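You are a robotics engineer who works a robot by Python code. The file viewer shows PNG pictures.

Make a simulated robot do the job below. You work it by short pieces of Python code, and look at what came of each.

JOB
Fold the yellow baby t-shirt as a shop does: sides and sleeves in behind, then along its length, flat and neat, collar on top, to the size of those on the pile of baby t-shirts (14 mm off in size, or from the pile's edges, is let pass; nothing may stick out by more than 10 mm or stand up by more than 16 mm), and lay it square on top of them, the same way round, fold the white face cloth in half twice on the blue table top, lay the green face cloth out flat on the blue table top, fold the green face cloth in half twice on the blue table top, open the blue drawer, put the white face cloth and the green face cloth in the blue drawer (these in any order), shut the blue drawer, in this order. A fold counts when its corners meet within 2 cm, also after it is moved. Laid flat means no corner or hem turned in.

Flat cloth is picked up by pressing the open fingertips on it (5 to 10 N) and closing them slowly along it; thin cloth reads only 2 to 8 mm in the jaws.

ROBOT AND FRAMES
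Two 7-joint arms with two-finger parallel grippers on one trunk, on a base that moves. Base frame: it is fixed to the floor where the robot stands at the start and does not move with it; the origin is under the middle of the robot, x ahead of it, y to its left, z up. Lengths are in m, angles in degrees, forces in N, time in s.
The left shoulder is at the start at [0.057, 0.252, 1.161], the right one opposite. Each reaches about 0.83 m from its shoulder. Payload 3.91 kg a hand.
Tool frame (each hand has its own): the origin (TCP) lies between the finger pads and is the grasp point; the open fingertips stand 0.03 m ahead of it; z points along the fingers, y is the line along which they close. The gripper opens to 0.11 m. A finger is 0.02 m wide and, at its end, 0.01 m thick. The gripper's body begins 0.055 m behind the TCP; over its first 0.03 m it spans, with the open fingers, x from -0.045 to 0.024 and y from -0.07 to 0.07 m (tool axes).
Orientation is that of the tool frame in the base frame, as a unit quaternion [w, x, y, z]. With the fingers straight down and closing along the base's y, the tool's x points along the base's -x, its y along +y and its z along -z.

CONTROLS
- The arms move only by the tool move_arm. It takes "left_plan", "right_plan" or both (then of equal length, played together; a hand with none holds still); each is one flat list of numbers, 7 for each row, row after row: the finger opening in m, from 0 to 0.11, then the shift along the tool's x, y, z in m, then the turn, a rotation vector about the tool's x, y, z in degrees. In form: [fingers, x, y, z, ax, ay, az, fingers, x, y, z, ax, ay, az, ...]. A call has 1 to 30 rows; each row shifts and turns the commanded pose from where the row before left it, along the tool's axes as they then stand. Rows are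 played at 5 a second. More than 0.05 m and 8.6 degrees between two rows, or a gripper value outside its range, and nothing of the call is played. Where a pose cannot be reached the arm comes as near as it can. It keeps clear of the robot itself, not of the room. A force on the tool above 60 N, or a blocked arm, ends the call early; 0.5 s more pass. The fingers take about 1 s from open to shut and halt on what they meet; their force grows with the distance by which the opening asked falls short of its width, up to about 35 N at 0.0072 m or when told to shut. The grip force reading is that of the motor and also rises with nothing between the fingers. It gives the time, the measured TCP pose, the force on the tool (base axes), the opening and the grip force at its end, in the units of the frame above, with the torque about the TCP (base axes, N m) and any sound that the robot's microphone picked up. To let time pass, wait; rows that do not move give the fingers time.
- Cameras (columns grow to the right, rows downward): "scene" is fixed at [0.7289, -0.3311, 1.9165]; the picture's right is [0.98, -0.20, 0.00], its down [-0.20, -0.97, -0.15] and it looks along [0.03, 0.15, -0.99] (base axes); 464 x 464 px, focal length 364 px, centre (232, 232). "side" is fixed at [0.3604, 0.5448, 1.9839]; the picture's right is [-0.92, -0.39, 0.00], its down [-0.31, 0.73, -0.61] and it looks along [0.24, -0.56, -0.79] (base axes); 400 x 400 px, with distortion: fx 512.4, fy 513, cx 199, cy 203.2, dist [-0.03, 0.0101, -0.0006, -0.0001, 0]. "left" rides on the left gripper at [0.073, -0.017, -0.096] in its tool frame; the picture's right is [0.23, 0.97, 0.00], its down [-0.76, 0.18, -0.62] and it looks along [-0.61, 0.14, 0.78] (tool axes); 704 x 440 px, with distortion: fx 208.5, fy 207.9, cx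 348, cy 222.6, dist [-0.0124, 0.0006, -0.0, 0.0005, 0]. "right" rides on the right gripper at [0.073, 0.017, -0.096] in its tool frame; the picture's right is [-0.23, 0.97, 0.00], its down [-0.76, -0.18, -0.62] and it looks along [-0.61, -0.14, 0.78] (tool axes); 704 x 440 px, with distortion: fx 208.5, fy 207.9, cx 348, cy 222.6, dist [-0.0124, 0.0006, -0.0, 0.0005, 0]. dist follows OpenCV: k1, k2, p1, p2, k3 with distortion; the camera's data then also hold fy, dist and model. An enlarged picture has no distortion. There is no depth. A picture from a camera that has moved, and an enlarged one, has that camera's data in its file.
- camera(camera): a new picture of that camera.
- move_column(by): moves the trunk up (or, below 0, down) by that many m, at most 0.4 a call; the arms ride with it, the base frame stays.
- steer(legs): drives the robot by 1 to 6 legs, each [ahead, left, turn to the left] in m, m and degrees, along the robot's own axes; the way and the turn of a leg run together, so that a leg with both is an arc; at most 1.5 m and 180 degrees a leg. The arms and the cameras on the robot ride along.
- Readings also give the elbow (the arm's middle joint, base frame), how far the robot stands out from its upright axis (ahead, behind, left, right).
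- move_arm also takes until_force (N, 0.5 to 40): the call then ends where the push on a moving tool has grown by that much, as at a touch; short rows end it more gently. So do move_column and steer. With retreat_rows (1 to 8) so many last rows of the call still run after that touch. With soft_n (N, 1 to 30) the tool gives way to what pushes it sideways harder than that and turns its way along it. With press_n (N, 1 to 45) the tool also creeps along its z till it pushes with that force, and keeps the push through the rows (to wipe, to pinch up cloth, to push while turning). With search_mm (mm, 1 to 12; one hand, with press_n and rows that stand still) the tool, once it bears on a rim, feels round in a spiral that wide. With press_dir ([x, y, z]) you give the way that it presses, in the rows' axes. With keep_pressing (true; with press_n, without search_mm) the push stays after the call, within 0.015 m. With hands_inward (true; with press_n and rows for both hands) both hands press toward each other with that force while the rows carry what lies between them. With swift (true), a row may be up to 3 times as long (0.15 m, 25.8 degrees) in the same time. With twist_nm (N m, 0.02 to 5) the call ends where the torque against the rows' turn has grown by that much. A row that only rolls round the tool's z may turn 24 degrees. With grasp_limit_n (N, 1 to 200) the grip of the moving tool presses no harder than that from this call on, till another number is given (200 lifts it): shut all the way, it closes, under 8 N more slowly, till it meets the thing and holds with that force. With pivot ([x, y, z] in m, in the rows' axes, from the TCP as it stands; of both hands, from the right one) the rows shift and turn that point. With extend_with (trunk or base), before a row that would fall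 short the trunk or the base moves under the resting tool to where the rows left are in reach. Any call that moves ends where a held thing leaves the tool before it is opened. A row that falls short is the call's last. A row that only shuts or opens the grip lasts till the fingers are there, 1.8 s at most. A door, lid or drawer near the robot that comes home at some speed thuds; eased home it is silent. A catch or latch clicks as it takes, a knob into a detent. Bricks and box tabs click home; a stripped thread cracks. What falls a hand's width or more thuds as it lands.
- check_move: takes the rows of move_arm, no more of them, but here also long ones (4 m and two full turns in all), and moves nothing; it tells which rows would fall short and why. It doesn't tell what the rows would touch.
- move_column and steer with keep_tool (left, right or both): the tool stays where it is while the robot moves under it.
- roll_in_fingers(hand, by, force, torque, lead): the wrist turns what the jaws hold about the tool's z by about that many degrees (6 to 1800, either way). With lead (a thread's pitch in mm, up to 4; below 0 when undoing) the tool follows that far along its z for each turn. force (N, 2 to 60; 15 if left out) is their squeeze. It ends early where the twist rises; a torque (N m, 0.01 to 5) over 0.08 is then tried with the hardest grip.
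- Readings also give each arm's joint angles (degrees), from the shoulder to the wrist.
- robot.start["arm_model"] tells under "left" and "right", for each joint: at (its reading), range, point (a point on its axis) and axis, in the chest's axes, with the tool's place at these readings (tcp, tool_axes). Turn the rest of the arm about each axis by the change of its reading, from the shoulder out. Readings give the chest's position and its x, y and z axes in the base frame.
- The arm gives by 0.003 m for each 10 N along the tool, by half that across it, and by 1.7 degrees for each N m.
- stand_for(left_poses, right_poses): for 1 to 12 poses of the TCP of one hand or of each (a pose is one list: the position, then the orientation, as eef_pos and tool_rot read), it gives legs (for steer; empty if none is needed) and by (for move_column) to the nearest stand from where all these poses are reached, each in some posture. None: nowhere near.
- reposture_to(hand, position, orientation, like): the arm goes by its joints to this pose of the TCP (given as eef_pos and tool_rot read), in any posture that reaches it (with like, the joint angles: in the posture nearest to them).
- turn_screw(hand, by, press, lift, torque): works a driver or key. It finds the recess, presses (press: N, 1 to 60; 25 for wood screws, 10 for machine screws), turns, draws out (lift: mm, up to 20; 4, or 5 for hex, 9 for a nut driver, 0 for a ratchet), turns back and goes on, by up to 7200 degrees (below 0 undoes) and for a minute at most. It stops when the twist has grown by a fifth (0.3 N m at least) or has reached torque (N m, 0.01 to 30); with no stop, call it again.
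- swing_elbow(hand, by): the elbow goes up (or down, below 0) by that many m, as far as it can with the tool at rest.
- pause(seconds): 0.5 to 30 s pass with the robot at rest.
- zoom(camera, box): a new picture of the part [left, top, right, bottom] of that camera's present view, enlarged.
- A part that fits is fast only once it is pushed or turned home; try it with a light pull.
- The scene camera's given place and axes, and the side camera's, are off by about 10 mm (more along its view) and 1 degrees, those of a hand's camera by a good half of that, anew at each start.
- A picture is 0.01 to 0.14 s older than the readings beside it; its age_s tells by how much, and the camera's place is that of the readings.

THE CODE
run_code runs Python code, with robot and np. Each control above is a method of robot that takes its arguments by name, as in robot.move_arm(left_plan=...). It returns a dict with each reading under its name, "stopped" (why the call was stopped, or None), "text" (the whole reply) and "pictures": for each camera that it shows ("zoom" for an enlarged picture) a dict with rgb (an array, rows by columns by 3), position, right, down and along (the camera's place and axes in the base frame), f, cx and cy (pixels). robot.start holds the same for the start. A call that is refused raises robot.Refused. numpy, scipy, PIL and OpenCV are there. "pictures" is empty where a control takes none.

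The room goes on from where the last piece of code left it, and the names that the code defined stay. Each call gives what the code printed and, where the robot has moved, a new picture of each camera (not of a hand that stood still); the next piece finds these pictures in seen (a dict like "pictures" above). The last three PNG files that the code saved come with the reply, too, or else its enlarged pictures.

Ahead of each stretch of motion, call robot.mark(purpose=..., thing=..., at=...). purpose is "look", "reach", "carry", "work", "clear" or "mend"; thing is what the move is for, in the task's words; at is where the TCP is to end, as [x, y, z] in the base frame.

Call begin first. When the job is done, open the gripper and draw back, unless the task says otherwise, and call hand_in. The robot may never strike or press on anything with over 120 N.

Request:
begin()

```text
The code runs in /workdir/runs/start0.
time: 0.0
left_eef_pos: [0.3612, 0.0263, 1.1141]
left_tool_rot: [0.003, 0.002, 1.0, 0.003]
left_contact_force: [0.0, 0.0, 0.0]
left_torque: [0.0, 0.0, 0.0]
left_opening: 0.11
left_grip_force: 0.0
left_joint angles: [126.5, 17.8, -76.5, 113.0, -72.7, 101.3, -82.1]
left_elbow: [0.3741, 0.326, 1.2369]
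right_eef_pos: [0.3735, -0.3156, 1.0331]
right_tool_rot: [0.004, 0.002, 1.0, 0.0]
right_contact_force: [0.0, 0.0, 0.0]
right_torque: [0.0, 0.0, 0.0]
right_opening: 0.11
right_grip_force: 0.1
right_joint angles: [-0.2, 125.1, 24.1, 129.8, 112.1, -66.6, 50.3]
right_elbow: [0.1659, -0.5169, 1.333]
trunk travel left (down, up): [-0.423, 0.092]
robot x, y, heading: [0.0032, 0.0019, -0.2]
stands out: [0.45, 0.28, 0.39, 0.6]
chest position: [0.0393, 0.0002, 1.1697]
chest axes: [[0.9111, 0.0, -0.4122], [0.0, 1.0, 0.0], [0.4122, 0.0, 0.9111]]
at 0 s; pictures: scene, right, left, side
```

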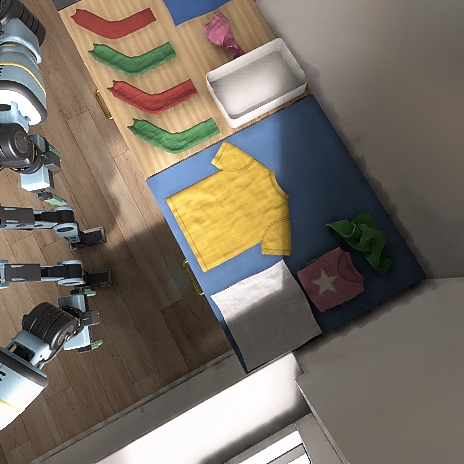

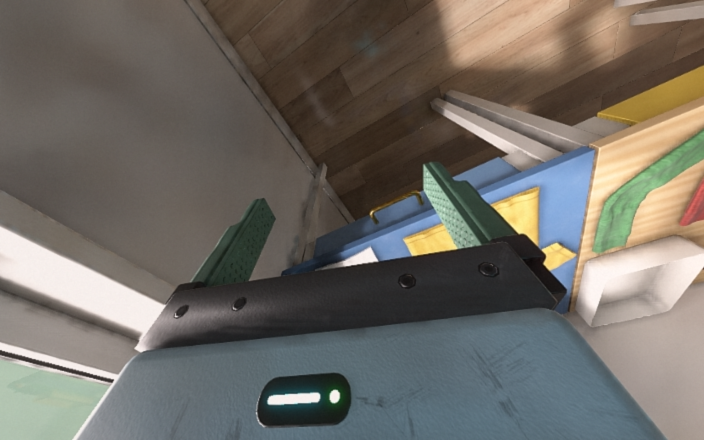

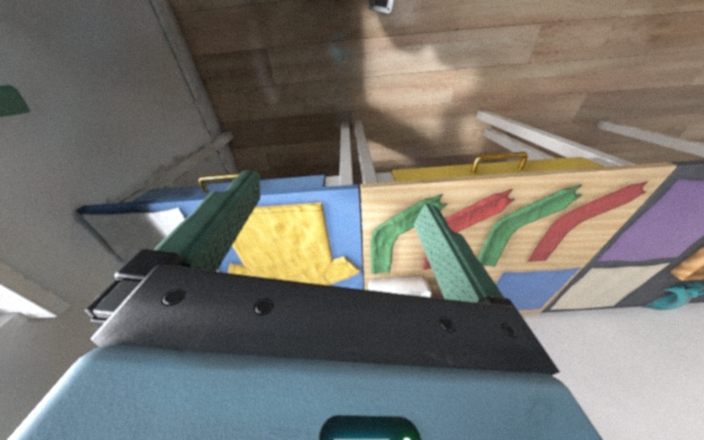

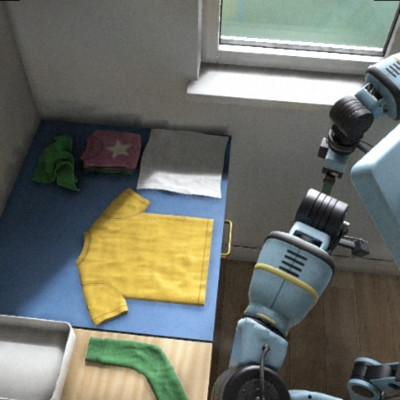

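```python
import json, pickle
from PIL import Image
print(robot.start.keys())
for k,v in robot.start['pictures'].items():
    print(k,{a:b for a,b in v.items() if a!='rgb'})
print(robot.start['arm_model'])
z1=robot.zoom(camera='scene',box=[130,80,440,390])
z2=robot.zoom(camera='side',box=[0,100,260,360])
for z in (z1,z2):
    p=z['pictures']['zoom']; print(p['rgb'].shape,{a:b for a,b in p.items() if a!='rgb'})
print(z1['text'])
```

```text
dict_keys(['stopped', 'text', 'time', 'left_eef_pos', 'left_tool_rot', 'left_contact_force', 'left_torque', 'left_opening', 'left_grip_force', 'left_joint angles', 'left_elbow', 'right_eef_pos', 'right_tool_rot', 'right_contact_force', 'right_torque', 'right_opening', 'right_grip_force', 'right_joint angles', 'right_elbow', 'trunk travel left (down, up)', 'robot x, y, heading', 'stands out', 'chest position', 'chest axes', 'pictures', 'arm_model'])
scene {'position': array([ 0.7289, -0.3311,  1.9165]), 'right': array([ 0.9794, -0.2017,  0.    ]), 'down': array([-0.1995, -0.9685, -0.1487]), 'along': array([ 0.03  ,  0.1457, -0.9889]), 'f': 364.0, 'cx': 232.0, 'cy': 232.0, 'age_s': 0.103}
right {'position': array([ 0.3002, -0.2974,  1.1278]), 'right': array([ 2.313e-01,  9.729e-01, -5.000e-04]), 'down': array([ 0.7559, -0.1794,  0.6297]), 'along': array([ 0.6125, -0.1461, -0.7768]), 'f': 208.5, 'cx': 348.0, 'cy': 222.6, 'fy': 207.9, 'dist': array([-0.0124,  0.0006, -0.    ,  0.0005,  0.    ]), 'model': 'radial', 'age_s': 0.126}
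left {'position': array([0.2877, 0.0083, 1.2096]), 'right': array([-0.2222,  0.975 ,  0.0018]), 'down': array([0.7586, 0.1716, 0.6285]), 'along': array([ 0.6125,  0.1411, -0.7777]), 'f': 208.5, 'cx': 348.0, 'cy': 222.6, 'fy': 207.9, 'dist': array([-0.0124,  0.0006, -0.    ,  0.0005,  0.    ]), 'model': 'radial', 'age_s': 0.129}
side {'position': array([0.3604, 0.5448, 1.9839]), 'right': array([-0.919 , -0.3942,  0.    ]), 'down': array([-0.3129,  0.7295, -0.6082]), 'along': array([ 0.2398, -0.5589, -0.7938]), 'f': 512.4, 'cx': 199.0, 'cy': 203.2, 'fy': 513.0, 'dist': array([-0.03  ,  0.0101, -0.0006, -0.0001,  0.    ]), 'model': 'radial', 'age_s': 0.114}
{'left': {'at': [126.53, 17.83, -76.52, 112.96, -72.66, 101.26, -82.07], 'range': [[-66.0, 170.0], [-23.0, 147.0], [-147.0, 147.0], [2.0, 144.0], [-164.0, 164.0], [-115.0, 115.0], [-172.0, 172.0]], 'point': [[0.02, 0.182, 0.0], [0.02, 0.252, 0.0], [0.0964, 0.2826, 0.0566], [0.2776, 0.3261, 0.1995], [0.2797, 0.2282, 0.2307], [0.2366, 0.0252, 0.2547], [0.2597, 0.0255, 0.2047]], 'axis': [[0.0, -1.0, 0.0], [-0.5953, 0.0, 0.8035], [-0.7649, -0.3062, -0.5667], [0.6362, -0.222, -0.7389], [0.2059, 0.9718, -0.1147], [0.8993, -0.1417, 0.4137], [-0.4186, -0.0052, 0.9082]], 'slides': [False, False, False, False, False, False, False], 'tcp': [0.3162, 0.0262, 0.0821], 'tool_axes': [[-0.9082, 0.0039, -0.4186], [0.0014, 1.0, 0.0063], [0.4186, 0.0052, -0.9082]]}, 'right': {'at': [-0.2, 125.08, 24.06, 129.83, 112.13, -66.56, 50.32], 'range': [[-66.0, 170.0], [-23.0, 147.0], [-147.0, 147.0], [2.0, 144.0], [-164.0, 164.0], [-115.0, 115.0], [-172.0, 172.0]], 'point': [[0.02, -0.182, 0.0], [0.02, -0.252, 0.0], [0.0202, -0.3337, 0.0574], [0.0481, -0.5173, 0.2012], [0.1346, -0.4625, 0.2095], [0.281, -0.3154, 0.1857], [0.3041, -0.3154, 0.1357]],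 'axis': [[0.0, -1.0, 0.0], [-1.0, 0.0, 0.0035], [0.002, -0.8183, 0.5747], [-0.4051, 0.5248, 0.7486], [0.7008, 0.7041, -0.1143], [0.6965, -0.6408, 0.3228], [0.4202, -0.0005, -0.9074]], 'slides': [False, False, False, False, False, False, False], 'tcp': [0.3608, -0.3155, 0.0132], 'tool_axes': [[-0.9074, 0.003, -0.4202], [0.0029, 1.0, 0.0008], [0.4202, -0.0005, -0.9074]]}}
(464, 464, 3) {'position': array([ 0.7289, -0.3311,  1.9165]), 'right': array([ 0.9794, -0.2017,  0.    ]), 'down': array([-0.1995, -0.9685, -0.1487]), 'along': array([ 0.03  ,  0.1457, -0.9889]), 'f': 544.9, 'cx': 152.7, 'cy': 227.5, 'age_s': 0.103}
(400, 400, 3) {'position': array([0.3604, 0.5448, 1.9839]), 'right': array([-0.919 , -0.3942,  0.    ]), 'down': array([-0.3129,  0.7295, -0.6082]), 'along': array([ 0.2398, -0.5589, -0.7938]), 'f': 783.5, 'cx': 306.3, 'cy': 158.5, 'age_s': 0.114}
1.50 times; it has an f, cx and cy of its own
at 0 s; pictures: 002_zoom.png, 003_zoom.png
```

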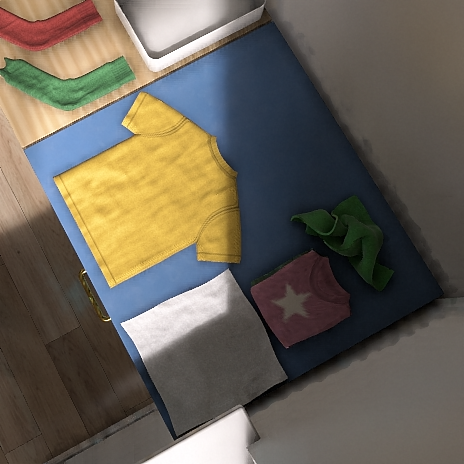

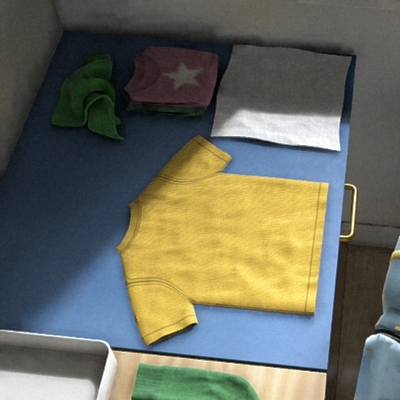

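```python
import cv2
Z={}
def zoom(cam,box,name,scale=2,gamma=1.0):
    z=robot.zoom(camera=cam,box=box)['pictures']['zoom']
    Z[name]=z
    im=z['rgb']
    if gamma!=1: im=(255*(im/255.)**gamma).astype(np.uint8)
    im=cv2.resize(im,None,fx=scale,fy=scale,interpolation=cv2.INTER_CUBIC)
    Image.fromarray(im).save(name+'.png')
    return z
zoom('scene',[155,130,305,280],'s_shirt')
zoom('scene',[285,205,405,325],'s_pile',gamma=0.6)
zoom('side',[20,115,160,215],'d_pile',gamma=0.6)
```

```text
at 0 s; pictures: s_shirt.png, s_pile.png, d_pile.png
```

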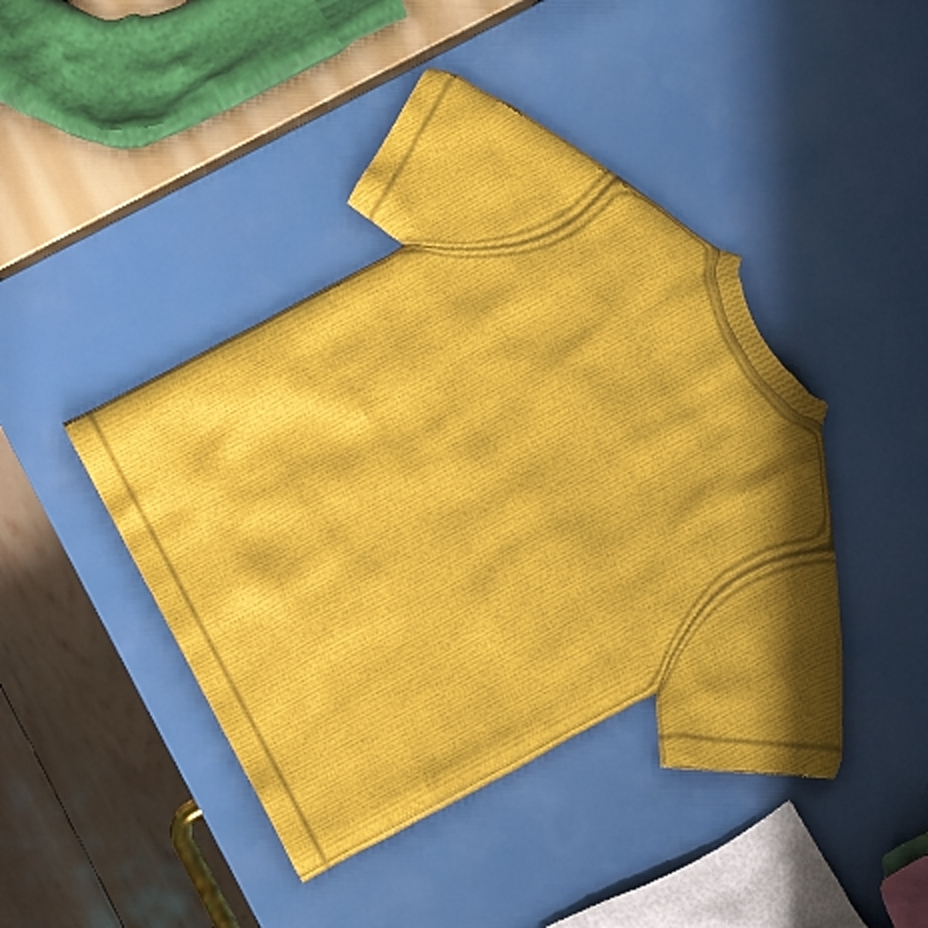

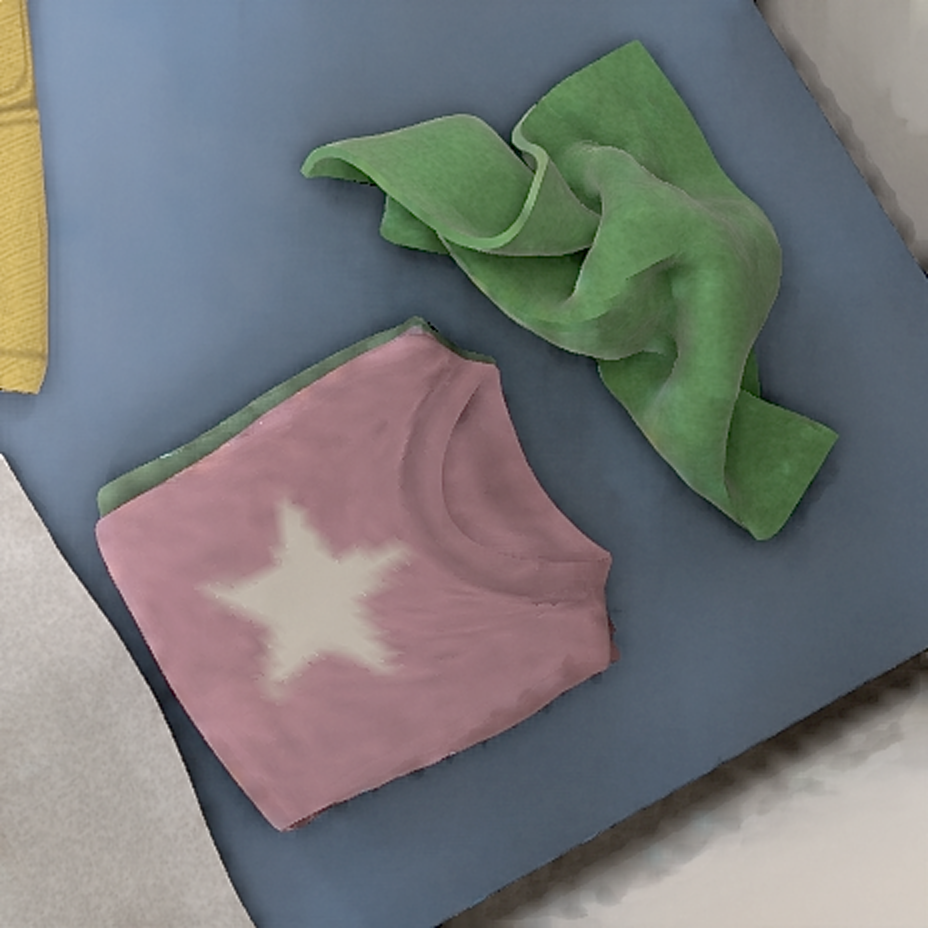

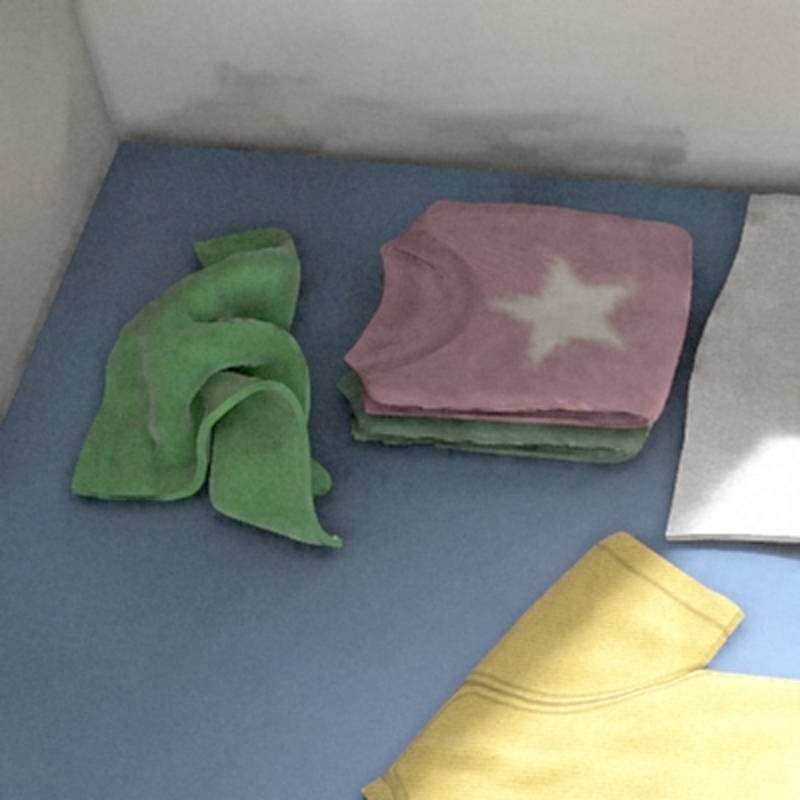

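```python
np.set_printoptions(precision=4,suppress=True,linewidth=160)
def ray(p,u,v):
    f=p['f']; fy=p.get('fy',f)
    if 'dist' in p and p['dist'] is not None:
        K=np.array([[f,0,p['cx']],[0,fy,p['cy']],[0,0,1.]])
        x,y=cv2.undistortPoints(np.array([[[u,v]]],float),K,np.array(p['dist'],float))[0,0]
    else:
        x,y=(u-p['cx'])/f,(v-p['cy'])/fy
    d=x*np.array(p['right'])+y*np.array(p['down'])+np.array(p['along'])
    return np.array(p['position'],float),d/np.linalg.norm(d)
def onz(p,u,v,z):
    o,d=ray(p,u,v); return o+d*(z-o[2])/d[2]
def tri(*rays):
    A=np.zeros((3,3));b=np.zeros(3)
    for o,d in rays:
        M=np.eye(3)-np.outer(d,d);A+=M;b+=M@o
    X=np.linalg.solve(A,b)
    return X,[np.linalg.norm(np.cross(X-o,d)) for o,d in rays]
def proj(p,X):
    X=np.asarray(X,float); D=X-np.array(p['position'])
    x=D@np.array(p['right']);y=D@np.array(p['down']);z=D@np.array(p['along'])
    x=x/z;y=y/z
    if 'dist' in p and p['dist'] is not None:
        k1,k2,p1,p2,k3=p['dist'];r2=x*x+y*y;s=1+k1*r2+k2*r2**2+k3*r2**3
        x,y=x*s+2*p1*x*y+p2*(r2+2*x*x),y*s+p1*(r2+2*y*y)+2*p2*x*y
    return np.stack([p['f']*x+p['cx'],p.get('fy',p['f'])*y+p['cy']],-1)
S=z1['pictures']['zoom'];D=z2['pictures']['zoom']
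Z['S0']=S;Z['D0']=D
pairs={'hemL':((53,177),(314,315)),'hemR':((110,289),(329,183)),'slL_out':((143,92),(148,345)),'slL_in':((122,124),(198,323)),
'slR_out':((241,264),(198,135)),'slR_in':((197,260),(233,158)),'w_far_l':((228,269),(211,136)),'w_near_l':((121,322),(340,151)),
'w_near_r':((175,432),(351,56)),'tab_far_r':((443,296),(64,31)),'tab_near_r':((176,440),(356,55)),'tab_near_l':((23,148),(327,372))}
for k,(a,b) in pairs.items():
    print(k,*tri(ray(S,*a),ray(D,*b)))
```

```text
hemL [ 0.5794 -0.0095  0.7712] [np.float64(0.004335972216310986), np.float64(0.004335972216310876)]
hemR [ 0.6563 -0.2696  0.7789] [np.float64(0.006242881496357789), np.float64(0.006242881496357749)]
slL_out [0.8105 0.145  0.7625] [np.float64(0.006799066663940548), np.float64(0.006799066663940765)]
slL_in [0.7506 0.0794 0.769 ] [np.float64(0.007120839367403664), np.float64(0.007120839367403442)]
slR_out [ 0.9357 -0.2732  0.7816] [np.float64(0.008041488487375367), np.float64(0.008041488487375459)]
slR_in [ 0.8463 -0.2471  0.7847] [np.float64(0.007076018446179516), np.float64(0.007076018446179492)]
w_far_l [ 0.907  -0.2777  0.7874] [np.float64(0.009286358111504054), np.float64(0.009286358111504097)]
w_near_l [ 0.6646 -0.341   0.789 ] [np.float64(0.00448604731830979), np.float64(0.004486047318309773)]
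w_near_r [ 0.7293 -0.5672  0.8135] [np.float64(0.005957255088796161), np.float64(0.0059572550887963625)]
tab_far_r [ 1.3405 -0.4205  0.7775] [np.float64(0.015381636945844181), np.float64(0.015381636945844367)]
tab_near_r [ 0.7264 -0.5859  0.8002] [np.float64(0.004196213408135288), np.float64(0.004196213408135395)]
tab_near_l [0.5237 0.0708 0.7597] [np.float64(0.003158876193169699), np.float64(0.0031588761931696675)]
at 0 s; pictures: none, as the robot has not moved
```

```python
zoom('scene',[0,120,240,360],'s_robot',gamma=0.7)
zoom('right',[260,40,640,340],'r0',scale=1.5,gamma=0.8)
zoom('left',[60,60,420,320],'l0',scale=1.5,gamma=0.8)
```

```text
at 0 s; pictures: s_robot.png, r0.png, l0.png
```

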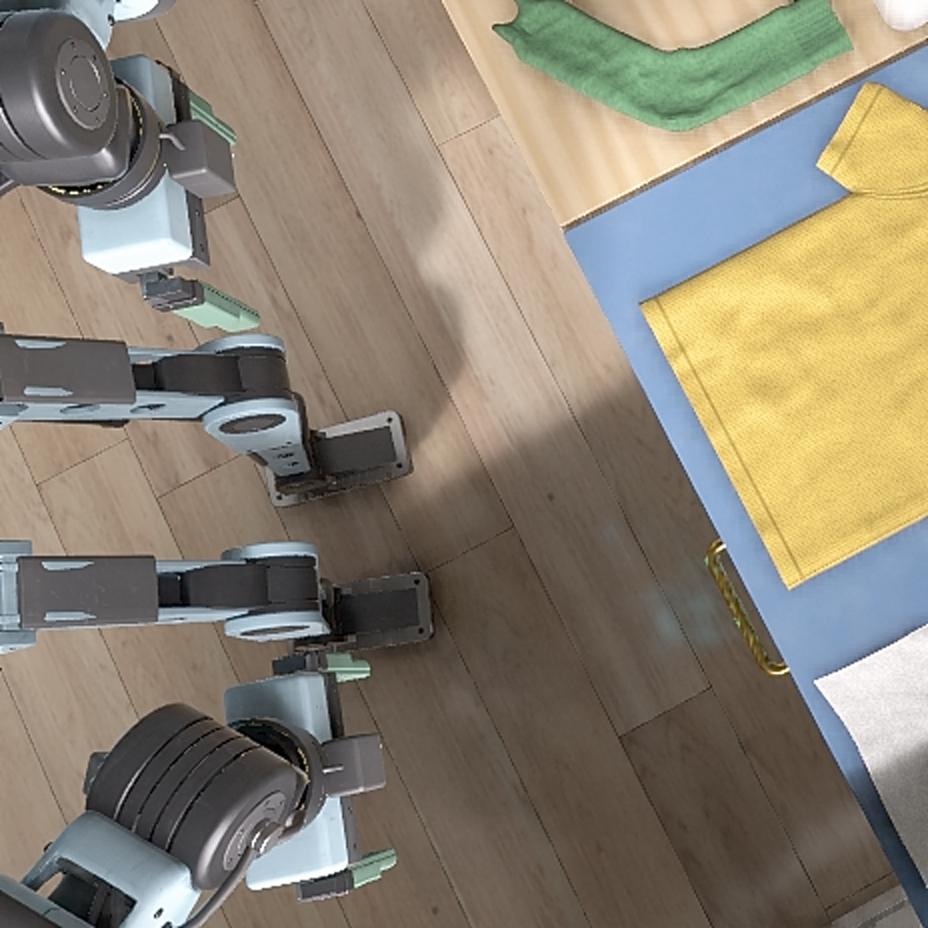

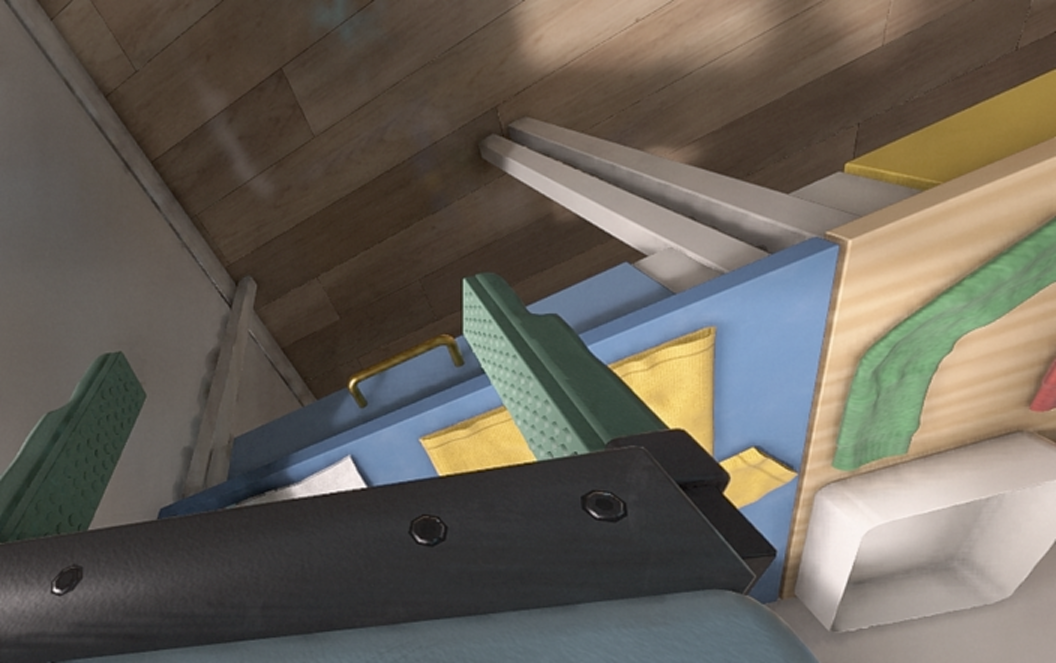

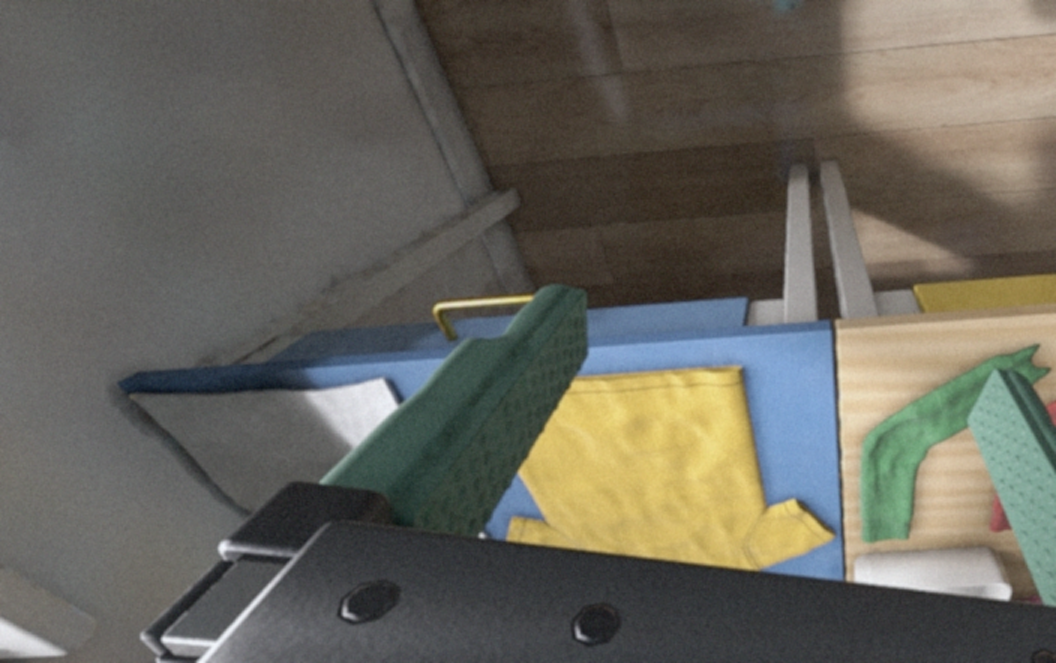

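```python
zoom('side',[40,160,240,360],'d_shirt',scale=2.3)
zoom('scene',[180,240,340,400],'s_white',gamma=0.7)
zoom('side',[110,60,290,240],'d_white',scale=2.3,gamma=0.7)
print(proj(Z['s_robot'],[0.2877,0.0083,1.2096])*2, proj(Z['s_robot'],[0.3002,-0.2974,1.1278])*2)
for P in ([0.3612,0.0263-0.06,1.1141-0.03],[0.3612,0.0263+0.06,1.1141-0.03],[0.3735,-0.3156+0.06,1.0331-0.03],[0.3735,-0.3156-0.06,1.0331-0.03]):
    print(proj(Z['s_robot'],P)*2)
```

```text
[-61.2899 173.4576] [119.0474 743.2702]
[205.737 283.434]
[180.5539  99.0279]
[331.0512 641.1229]
[358.3327 829.8456]
at 0 s; pictures: d_shirt.png, s_white.png, d_white.png
```

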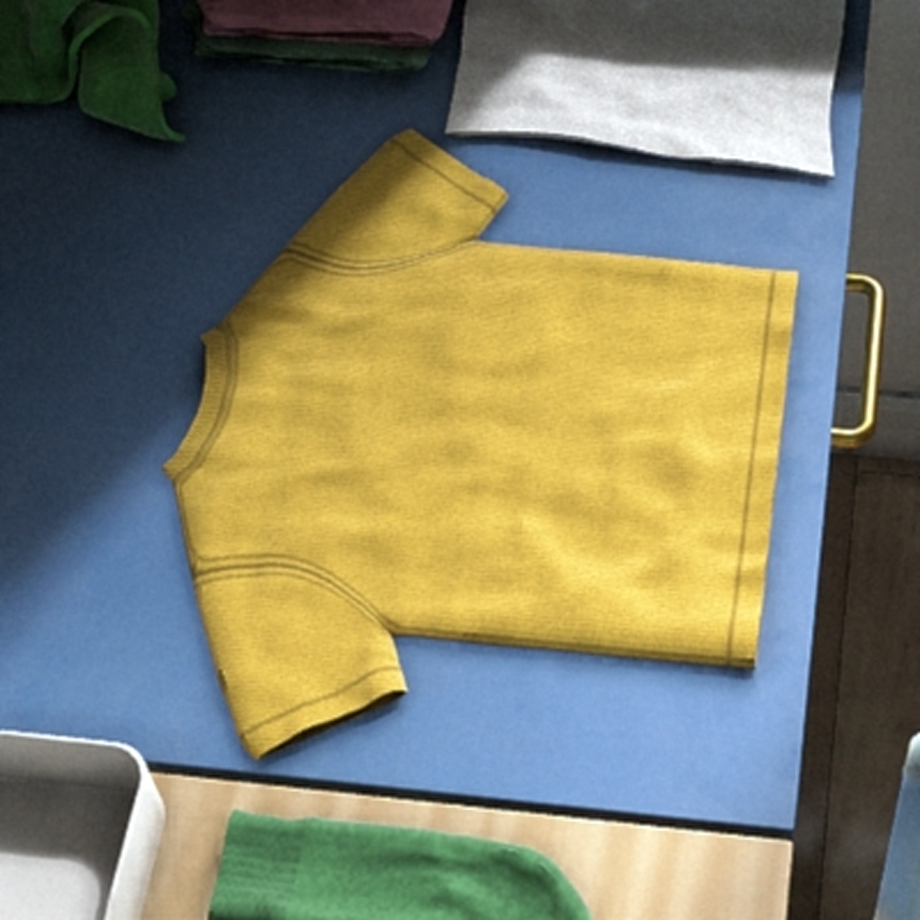

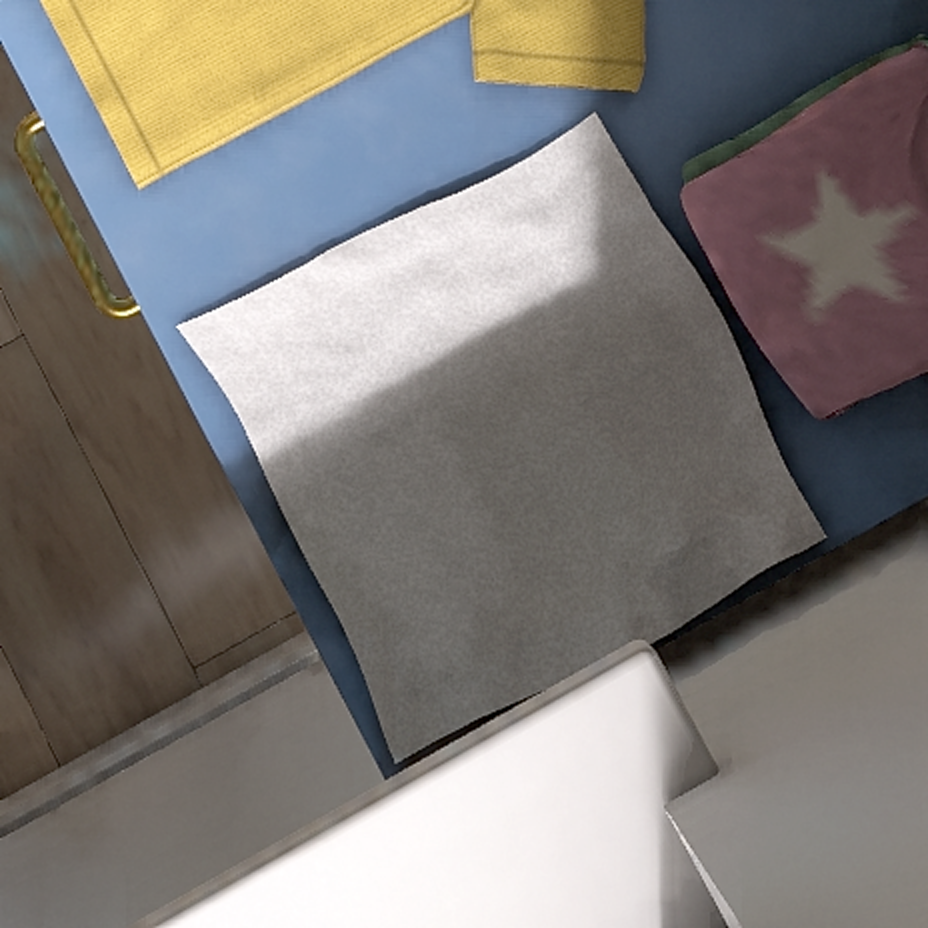

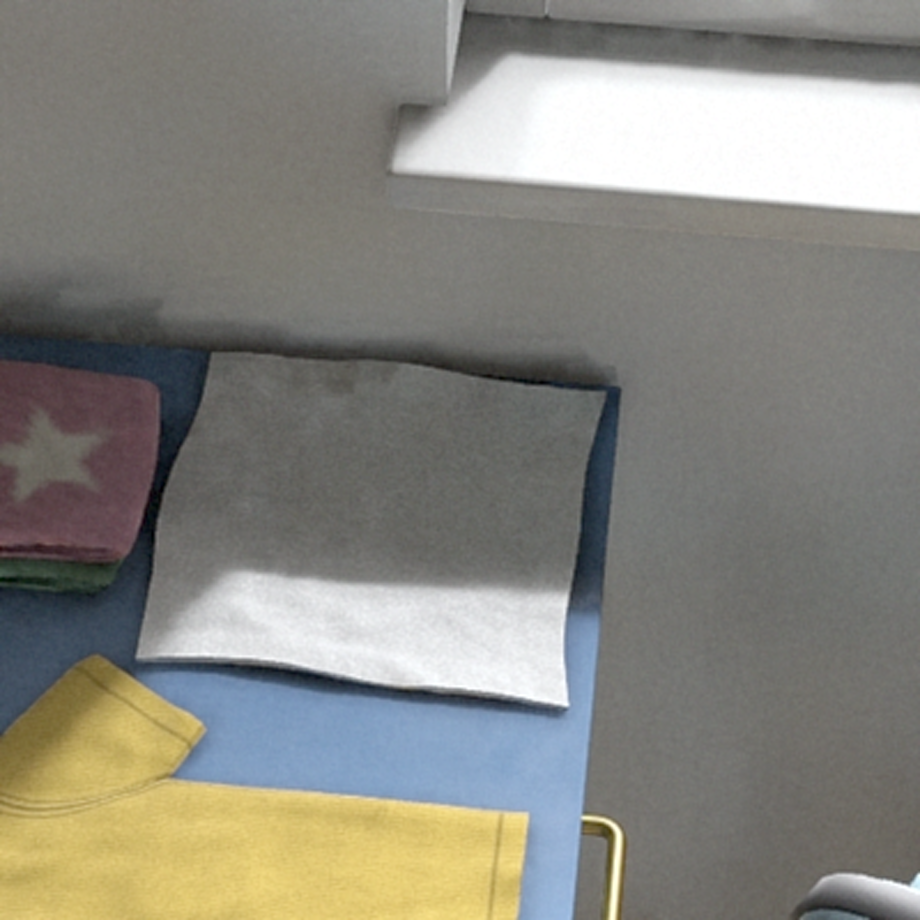

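```python
zoom('scene',[20,135,100,215],'s_lf',gamma=0.8)
zoom('scene',[50,280,130,360],'s_rf',gamma=0.8)
zoom('side',[290,130,390,270],'d_f',gamma=0.8,scale=2.3)
```

```text
at 0 s; pictures: s_lf.png, s_rf.png, d_f.png
```

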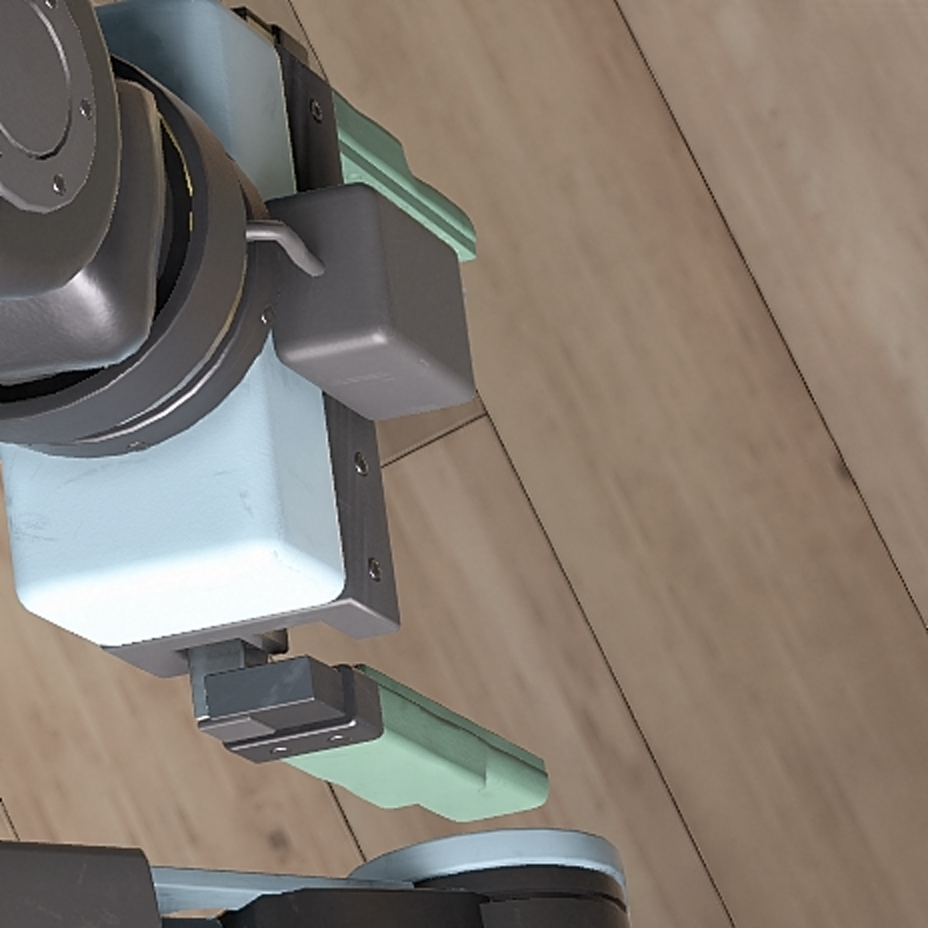

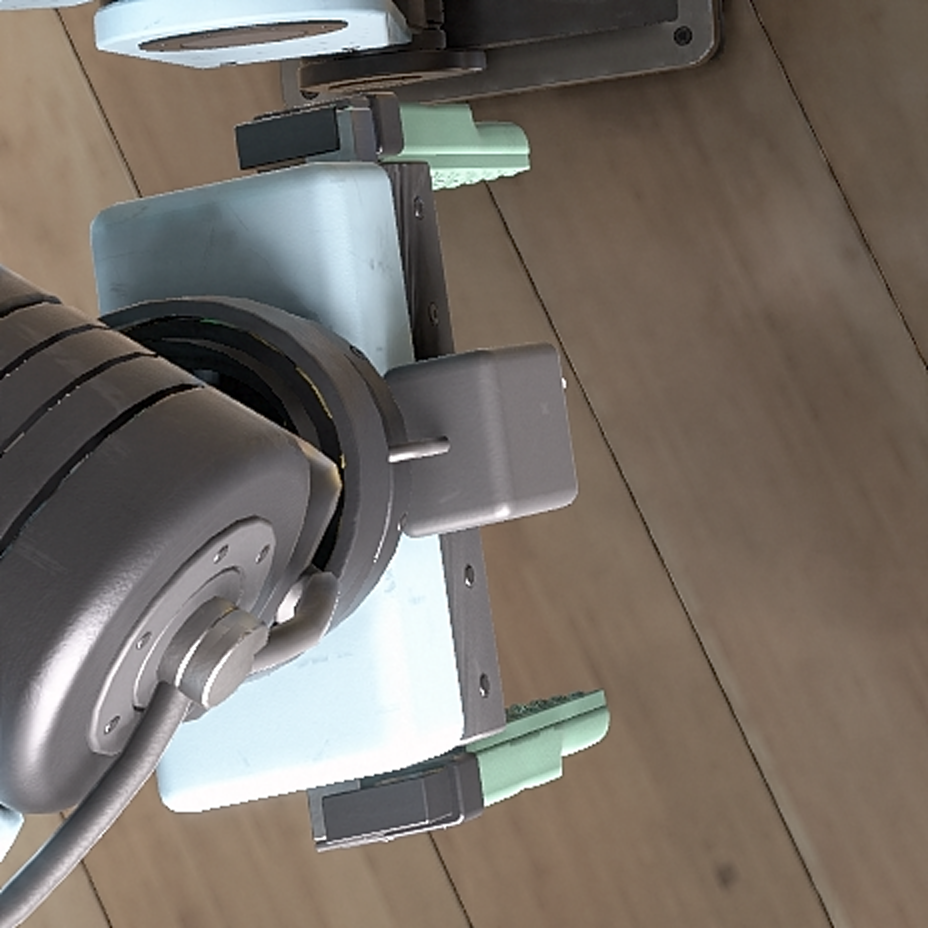

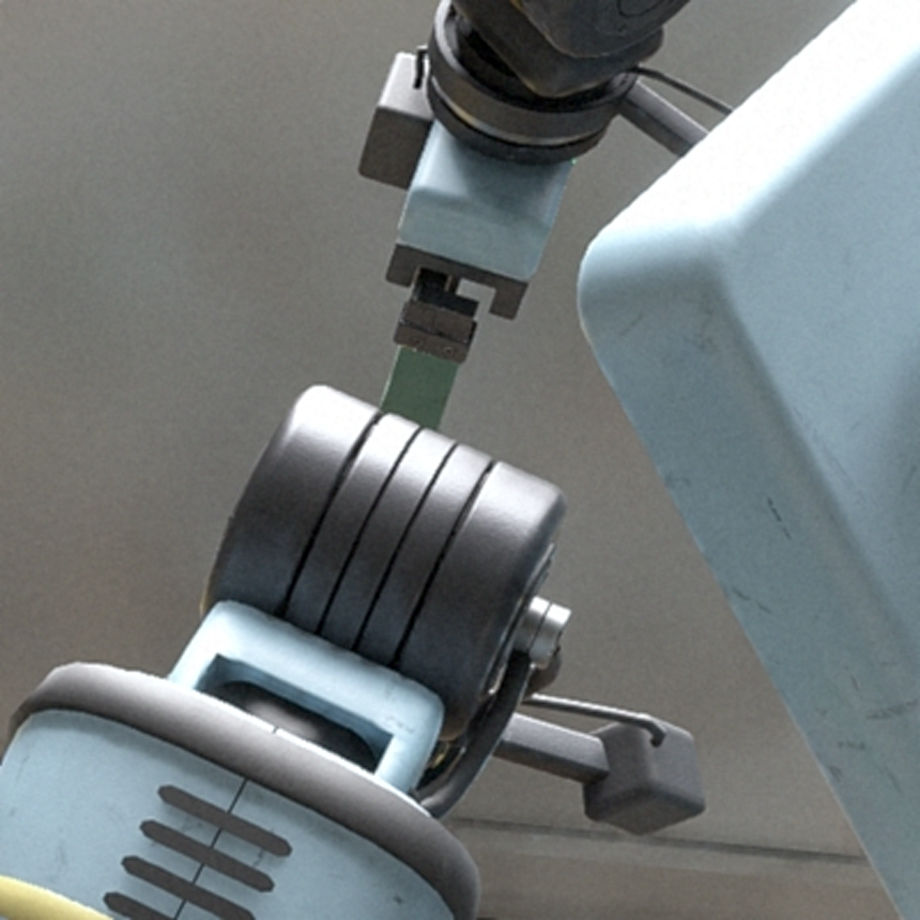

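```python
from scipy.spatial.transform import Rotation as Rot
from scipy.optimize import least_squares
def q2R(q): return Rot.from_quat([q[1],q[2],q[3],q[0]]).as_matrix()
def R2q(R):
    q=Rot.from_matrix(R).as_quat(); return np.array([q[3],q[0],q[1],q[2]])
SC={'s_shirt':2,'d_shirt':2.3,'s_white':2,'d_white':2.3,'s_robot':2,'S0':1,'D0':1,'d_pile':2,'s_pile':2,'r0':1.5,'l0':1.5,'s_lf':2,'s_rf':2}
CAM={'s':'scene','S':'scene','d':'side','D':'side','r':'right','l':'left'}
obs=[]
def add(img,**k):
    for n,uv in k.items(): obs.append((img,n,np.array(uv,float)/SC[img]))
add('s_shirt',hemL=(66,426),hemR=(304,882),slLi=(348,203),slLo=(428,70),apL=(403,245),apR=(657,692),slRi=(662,767),slRo=(836,779),colL=(740,256),colR=(826,403),wfl=(790,801))
add('d_shirt',hemL=(754,660),hemR=(798,271),slLi=(406,688),slLo=(258,757),apL=(393,632),apR=(479,239),slRi=(508,194),slRo=(412,129),colL=(164,468),colR=(202,337),wfl=(446,133),wnl=(833,175),tnl=(794,830))
add('s_white',wnl=(177,326),wfl=(596,112),wfr=(826,539),wnr=(395,763),tnr=(386,779),sill=(647,641),sill2=(718,772))
add('d_white',wnl=(568,706),wfl=(137,658),wfr=(211,352),wnr=(605,392),tnr=(620,387),sill=(390,173),sill2=(400,105))
add('s_robot',tnl=(565,233)); add('S0',tfr=(443,296)); add('d_pile',tfr=(121,141),st1=(490,304),st2=(532,362),st3=(627,349),st4=(635,287),st5=(555,259))
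add('s_pile',st1=(412,552),st2=(285,500),st3=(205,592),st4=(272,697),st5=(393,672))
add('r0',tnl=(838,243),hemL=(715,328),hemR=(420,439),wnl=(351,457),slLi=(752,448),slLo=(797,473))
add('l0',tnl=(832,328),hemL=(741,367),slLi=(795,499),slLo=(834,537),slRi=(512,518),wnl=(386,378),wnr=(130,394))
st=robot.start
def toolpt(r,h,p): return np.array(r[h+'_eef_pos'])+q2R(r[h+'_tool_rot'])@np.array(p)
anch=[('s_lf',toolpt(st,'left',[-.01,.055,.03]),np.array((476,258))/2),('s_lf',toolpt(st,'left',[-.01,-.055,.03]),np.array((545,765))/2),
('s_rf',toolpt(st,'right',[-.01,.055,.03]),np.array((529,168))/2),('s_rf',toolpt(st,'right',[-.01,-.055,.03]),np.array((604,690))/2)]
def corr(p,c):
    # c: shift and turn in the camera's own axes
    M=np.stack([p['right'],p['down'],p['along']],1)
    M2=M@Rot.from_rotvec(c[3:]).as_matrix()
    q=dict(p);q['position']=np.array(p['position'])+M@c[:3];q['right'],q['down'],q['along']=M2.T
    return q
names=sorted({o[1] for o in obs}); cams=['scene','side','left','right']
X0=np.array([tri(*[ray(Z[i],*uv) for i,n,uv in obs if n==m])[0] for m in names])
hts={'tnl':(0,.001),'tnr':(0,.001),'tfr':(0,.001),'wnl':(.004,.002),'wfl':(.004,.002),'wfr':(.004,.002),'wnr':(.004,.002),'hemL':(.005,.002),'hemR':(.005,.002),'colL':(.005,.003),'colR':(.005,.003),'apL':(.005,.003),'apR':(.005,.003)}
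extra=[]
def res(x):
    C={c:x[6*i:6*i+6] for i,c in enumerate(cams)}; zt=x[24]; X=x[25:].reshape(-1,3); r=[]
    for i,n,uv in obs:
        p=corr(Z[i],C[CAM[i[0]]]); P=X[names.index(n)]
        d=np.linalg.norm(P-p['position']); sg=(0.0015 if i[0] in 'sSdD' else 0.002)*(2 if n[:2] in('st','sl','si') else 1)
        r+=list((proj(p,P)-uv)/p['f']*d/sg)
    for i,P,uv in anch:
        p=corr(Z[i],C[CAM[i[0]]]); d=np.linalg.norm(P-p['position']); r+=list((proj(p,P)-uv)/p['f']*d/0.003)
    for n,(h,s) in hts.items(): r.append((X[names.index(n)][2]-zt-h)/s)
    for c in cams:
        k=1 if c in('scene','side') else .6
        r+=list(C[c][:3]/(np.array([.008,.008,.015])*k))+list(C[c][3:]/np.radians(.9*k))
    for e in extra: r+=list(e(C,zt,X))
    return np.array(r)
sol=least_squares(res,np.r_[np.zeros(24),.77,X0.ravel()])
x=sol.x;CC={c:x[6*i:6*i+6] for i,c in enumerate(cams)};ZT=x[24];XP=dict(zip(names,x[25:].reshape(-1,3)))
print('cost',sol.cost,len(sol.fun),'ZT',ZT,np.sqrt(np.linalg.inv(sol.jac.T@sol.jac)[24,24]))
for c in cams: print(c,CC[c][:3],np.degrees(CC[c][3:]))
for n in names: print(n,XP[n])
e=XP['tnl']-XP['tnr'];print(np.degrees(np.arctan2(-e[0],e[1])),np.linalg.norm(e));e=XP['tfr']-XP['tnr'];print(np.degrees(np.arctan2(e[1],e[0])),np.linalg.norm(e))
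```

```text
cost 17.672939733156603 173 ZT 0.785172592281853 0.005997713035315993
scene [-0.0052 -0.0072 -0.0174] [ 1.0867 -0.3416 -0.3933]
side [0.0015 0.0007 0.0022] [-0.7473  0.1767  0.1047]
left [-0.001  -0.0006  0.0051] [0.2863 0.6534 0.6668]
right [ 0.0025  0.0006 -0.0047] [0.0972 0.6706 0.104 ]
apL [0.7599 0.0772 0.7915]
apR [ 0.8402 -0.1835  0.7898]
colL [0.9331 0.0363 0.7909]
colR [ 0.9598 -0.0513  0.7911]
hemL [0.5679 0.015  0.7918]
hemR [ 0.6462 -0.2421  0.7883]
sill [ 0.8388 -0.4918  0.9828]
sill2 [ 0.8577 -0.5507  0.9804]
slLi [0.7366 0.1043 0.7936]
slLo [0.7924 0.1695 0.7939]
slRi [ 0.8362 -0.2211  0.7939]
slRo [ 0.9202 -0.2452  0.7894]
st1 [ 1.0454 -0.3364  0.8195]
st2 [ 1.0016 -0.3066  0.8224]
st3 [ 0.9618 -0.3359  0.8202]
st4 [ 0.9795 -0.3803  0.8172]
st5 [ 1.0278 -0.3798  0.8197]
tfr [ 1.3251 -0.3928  0.7849]
tnl [0.5132 0.0918 0.7844]
tnr [ 0.7162 -0.5676  0.7856]
wfl [ 0.8964 -0.251   0.7898]
wfr [ 0.9669 -0.493   0.7891]
wnl [ 0.6532 -0.3177  0.789 ]
wnr [ 0.7224 -0.559   0.7902]
17.110873221185983 0.6899600562064021
16.016185510937984 0.6335752945443586
at 0 s; pictures: none, as the robot has not moved
```

```python
TH=np.radians(16.8)
U=np.array([np.cos(TH),np.sin(TH),0]);V=np.array([-np.sin(TH),np.cos(TH),0]);W=np.array([0,0,1.])
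RT=np.stack([U,V,W],1)
def B(u,v,h=0): return u*U+v*V+np.array([0,0,ZT+h])
def T(P): P=np.asarray(P);return np.array([P@U,P@V,P[2]-ZT])
for n in names: print(n,T(XP[n]))
def topview(p,cam,u0,u1,v0,v1,h,name,ppm=None,gamma=0.7,grid=0.02,marks=(),raw=False):
    # picture up = +u, picture left = +v
    q=corr(p,CC[cam]); 
    if ppm is None: ppm=900/max(u1-u0,v1-v0)
    H=int((u1-u0)*ppm);Wd=int((v1-v0)*ppm)
    uu=u1-(np.arange(H)+.5)/ppm; vv=v1-(np.arange(Wd)+.5)/ppm
    P=uu[:,None,None]*U+vv[None,:,None]*V+np.array([0,0,ZT+h])
    px=proj(q,P.reshape(-1,3)).reshape(H,Wd,2).astype(np.float32)-.5
    im=cv2.remap(p['rgb'],px[...,0],px[...,1],cv2.INTER_CUBIC)
    if raw: return im,uu,vv
    im=(255*(im/255.)**gamma).astype(np.uint8).copy()
    if grid:
        ov=im.copy()
        for g in np.arange(np.ceil(u0/grid)*grid,u1,grid):
            y=int(round((u1-g)*ppm));cv2.line(ov,(0,y),(Wd,y),(255,255,255),1)
        for g in np.arange(np.ceil(v0/grid)*grid,v1,grid):
            x_=int(round((v1-g)*ppm));cv2.line(ov,(x_,0),(x_,H),(255,255,255),1)
        im=cv2.addWeighted(ov,.25,im,.75,0)
        for g in np.arange(np.ceil(u0/grid)*grid,u1,grid):
            y=int(round((u1-g)*ppm));cv2.putText(im,'%.2f'%g,(0,y+4),0,.4,(255,255,255),1,cv2.LINE_AA)
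        for g in np.arange(np.ceil(v0/grid)*grid,v1,grid):
            x_=int(round((v1-g)*ppm));cv2.putText(im,('%.2f'%g).replace('0.','.'),(x_-14,12),0,.38,(255,255,255),1,cv2.LINE_AA)
    for m in marks:
        pts=np.array([[(v1-b)*ppm,(u1-a)*ppm] for a,b in m]).round().astype(np.int32)
        if len(pts)==1: cv2.circle(im,tuple(map(int,pts[0])),4,(255,0,0),1)
        else: cv2.polylines(im,[pts],len(pts)>2,(255,0,0),1,cv2.LINE_AA)
    Image.fromarray(im).save(name+'.png'); return im
def look(cam,u0,u1,v0,v1,h=0.005,name=None,**k):
    base=robot.start['pictures'][cam] if cam in('scene','side') else robot.camera(camera=cam)['pictures'][cam]
    q=corr(base,CC[cam]); px=proj(q,np.array([B(a,b,h) for a in(u0,u1) for b in(v0,v1)]))
    Hh,Ww=base['rgb'].shape[:2]
    box=[int(max(0,px[:,0].min()-2)),int(max(0,px[:,1].min()-2)),int(min(Ww,px[:,0].max()+2)),int(min(Hh,px[:,1].max()+2))]
    z=robot.zoom(camera=cam,box=box)['pictures']['zoom']; name=name or 'top_'+cam; Z[name]=z
    return topview(z,cam,u0,u1,v0,v1,h,name,**k)
look('scene',.48,1.2,-.8,-.02,name='all',grid=.05)
look('scene',.52,.94,-.52,-.04,name='shirt')
look('scene',.78,1.02,-.76,-.52,h=.035,name='pile',gamma=.55,grid=.01);
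```

```text
apL [ 0.7497 -0.1457  0.0063]
apR [ 0.7513 -0.4185  0.0047]
colL [ 0.9038 -0.2349  0.0057]
colR [ 0.9041 -0.3265  0.0059]
hemL [ 0.548  -0.1498  0.0067]
hemR [ 0.5486 -0.4185  0.0031]
sill [ 0.6609 -0.7132  0.1977]
sill2 [ 0.662  -0.7751  0.1952]
slLi [ 0.7354 -0.1131  0.0085]
slLo [ 0.8076 -0.0668  0.0088]
slRi [ 0.7366 -0.4534  0.0087]
slRo [ 0.8101 -0.5007  0.0042]
st1 [ 0.9036 -0.6242  0.0343]
st2 [ 0.8702 -0.5829  0.0372]
st3 [ 0.8237 -0.5995  0.0351]
st4 [ 0.8278 -0.6471  0.0321]
st5 [ 0.8742 -0.6607  0.0345]
tfr [ 1.1551 -0.759  -0.0003]
tnl [ 0.5178 -0.0604 -0.0007]
tnr [ 0.5215 -0.7504  0.0004]
wfl [ 0.7856 -0.4994  0.0046]
wfr [ 0.7831 -0.7514  0.004 ]
wnl [ 0.5335 -0.493   0.0038]
wnr [ 0.53   -0.7439  0.005 ]
at 0 s; pictures: all.png, shirt.png, pile.png
```

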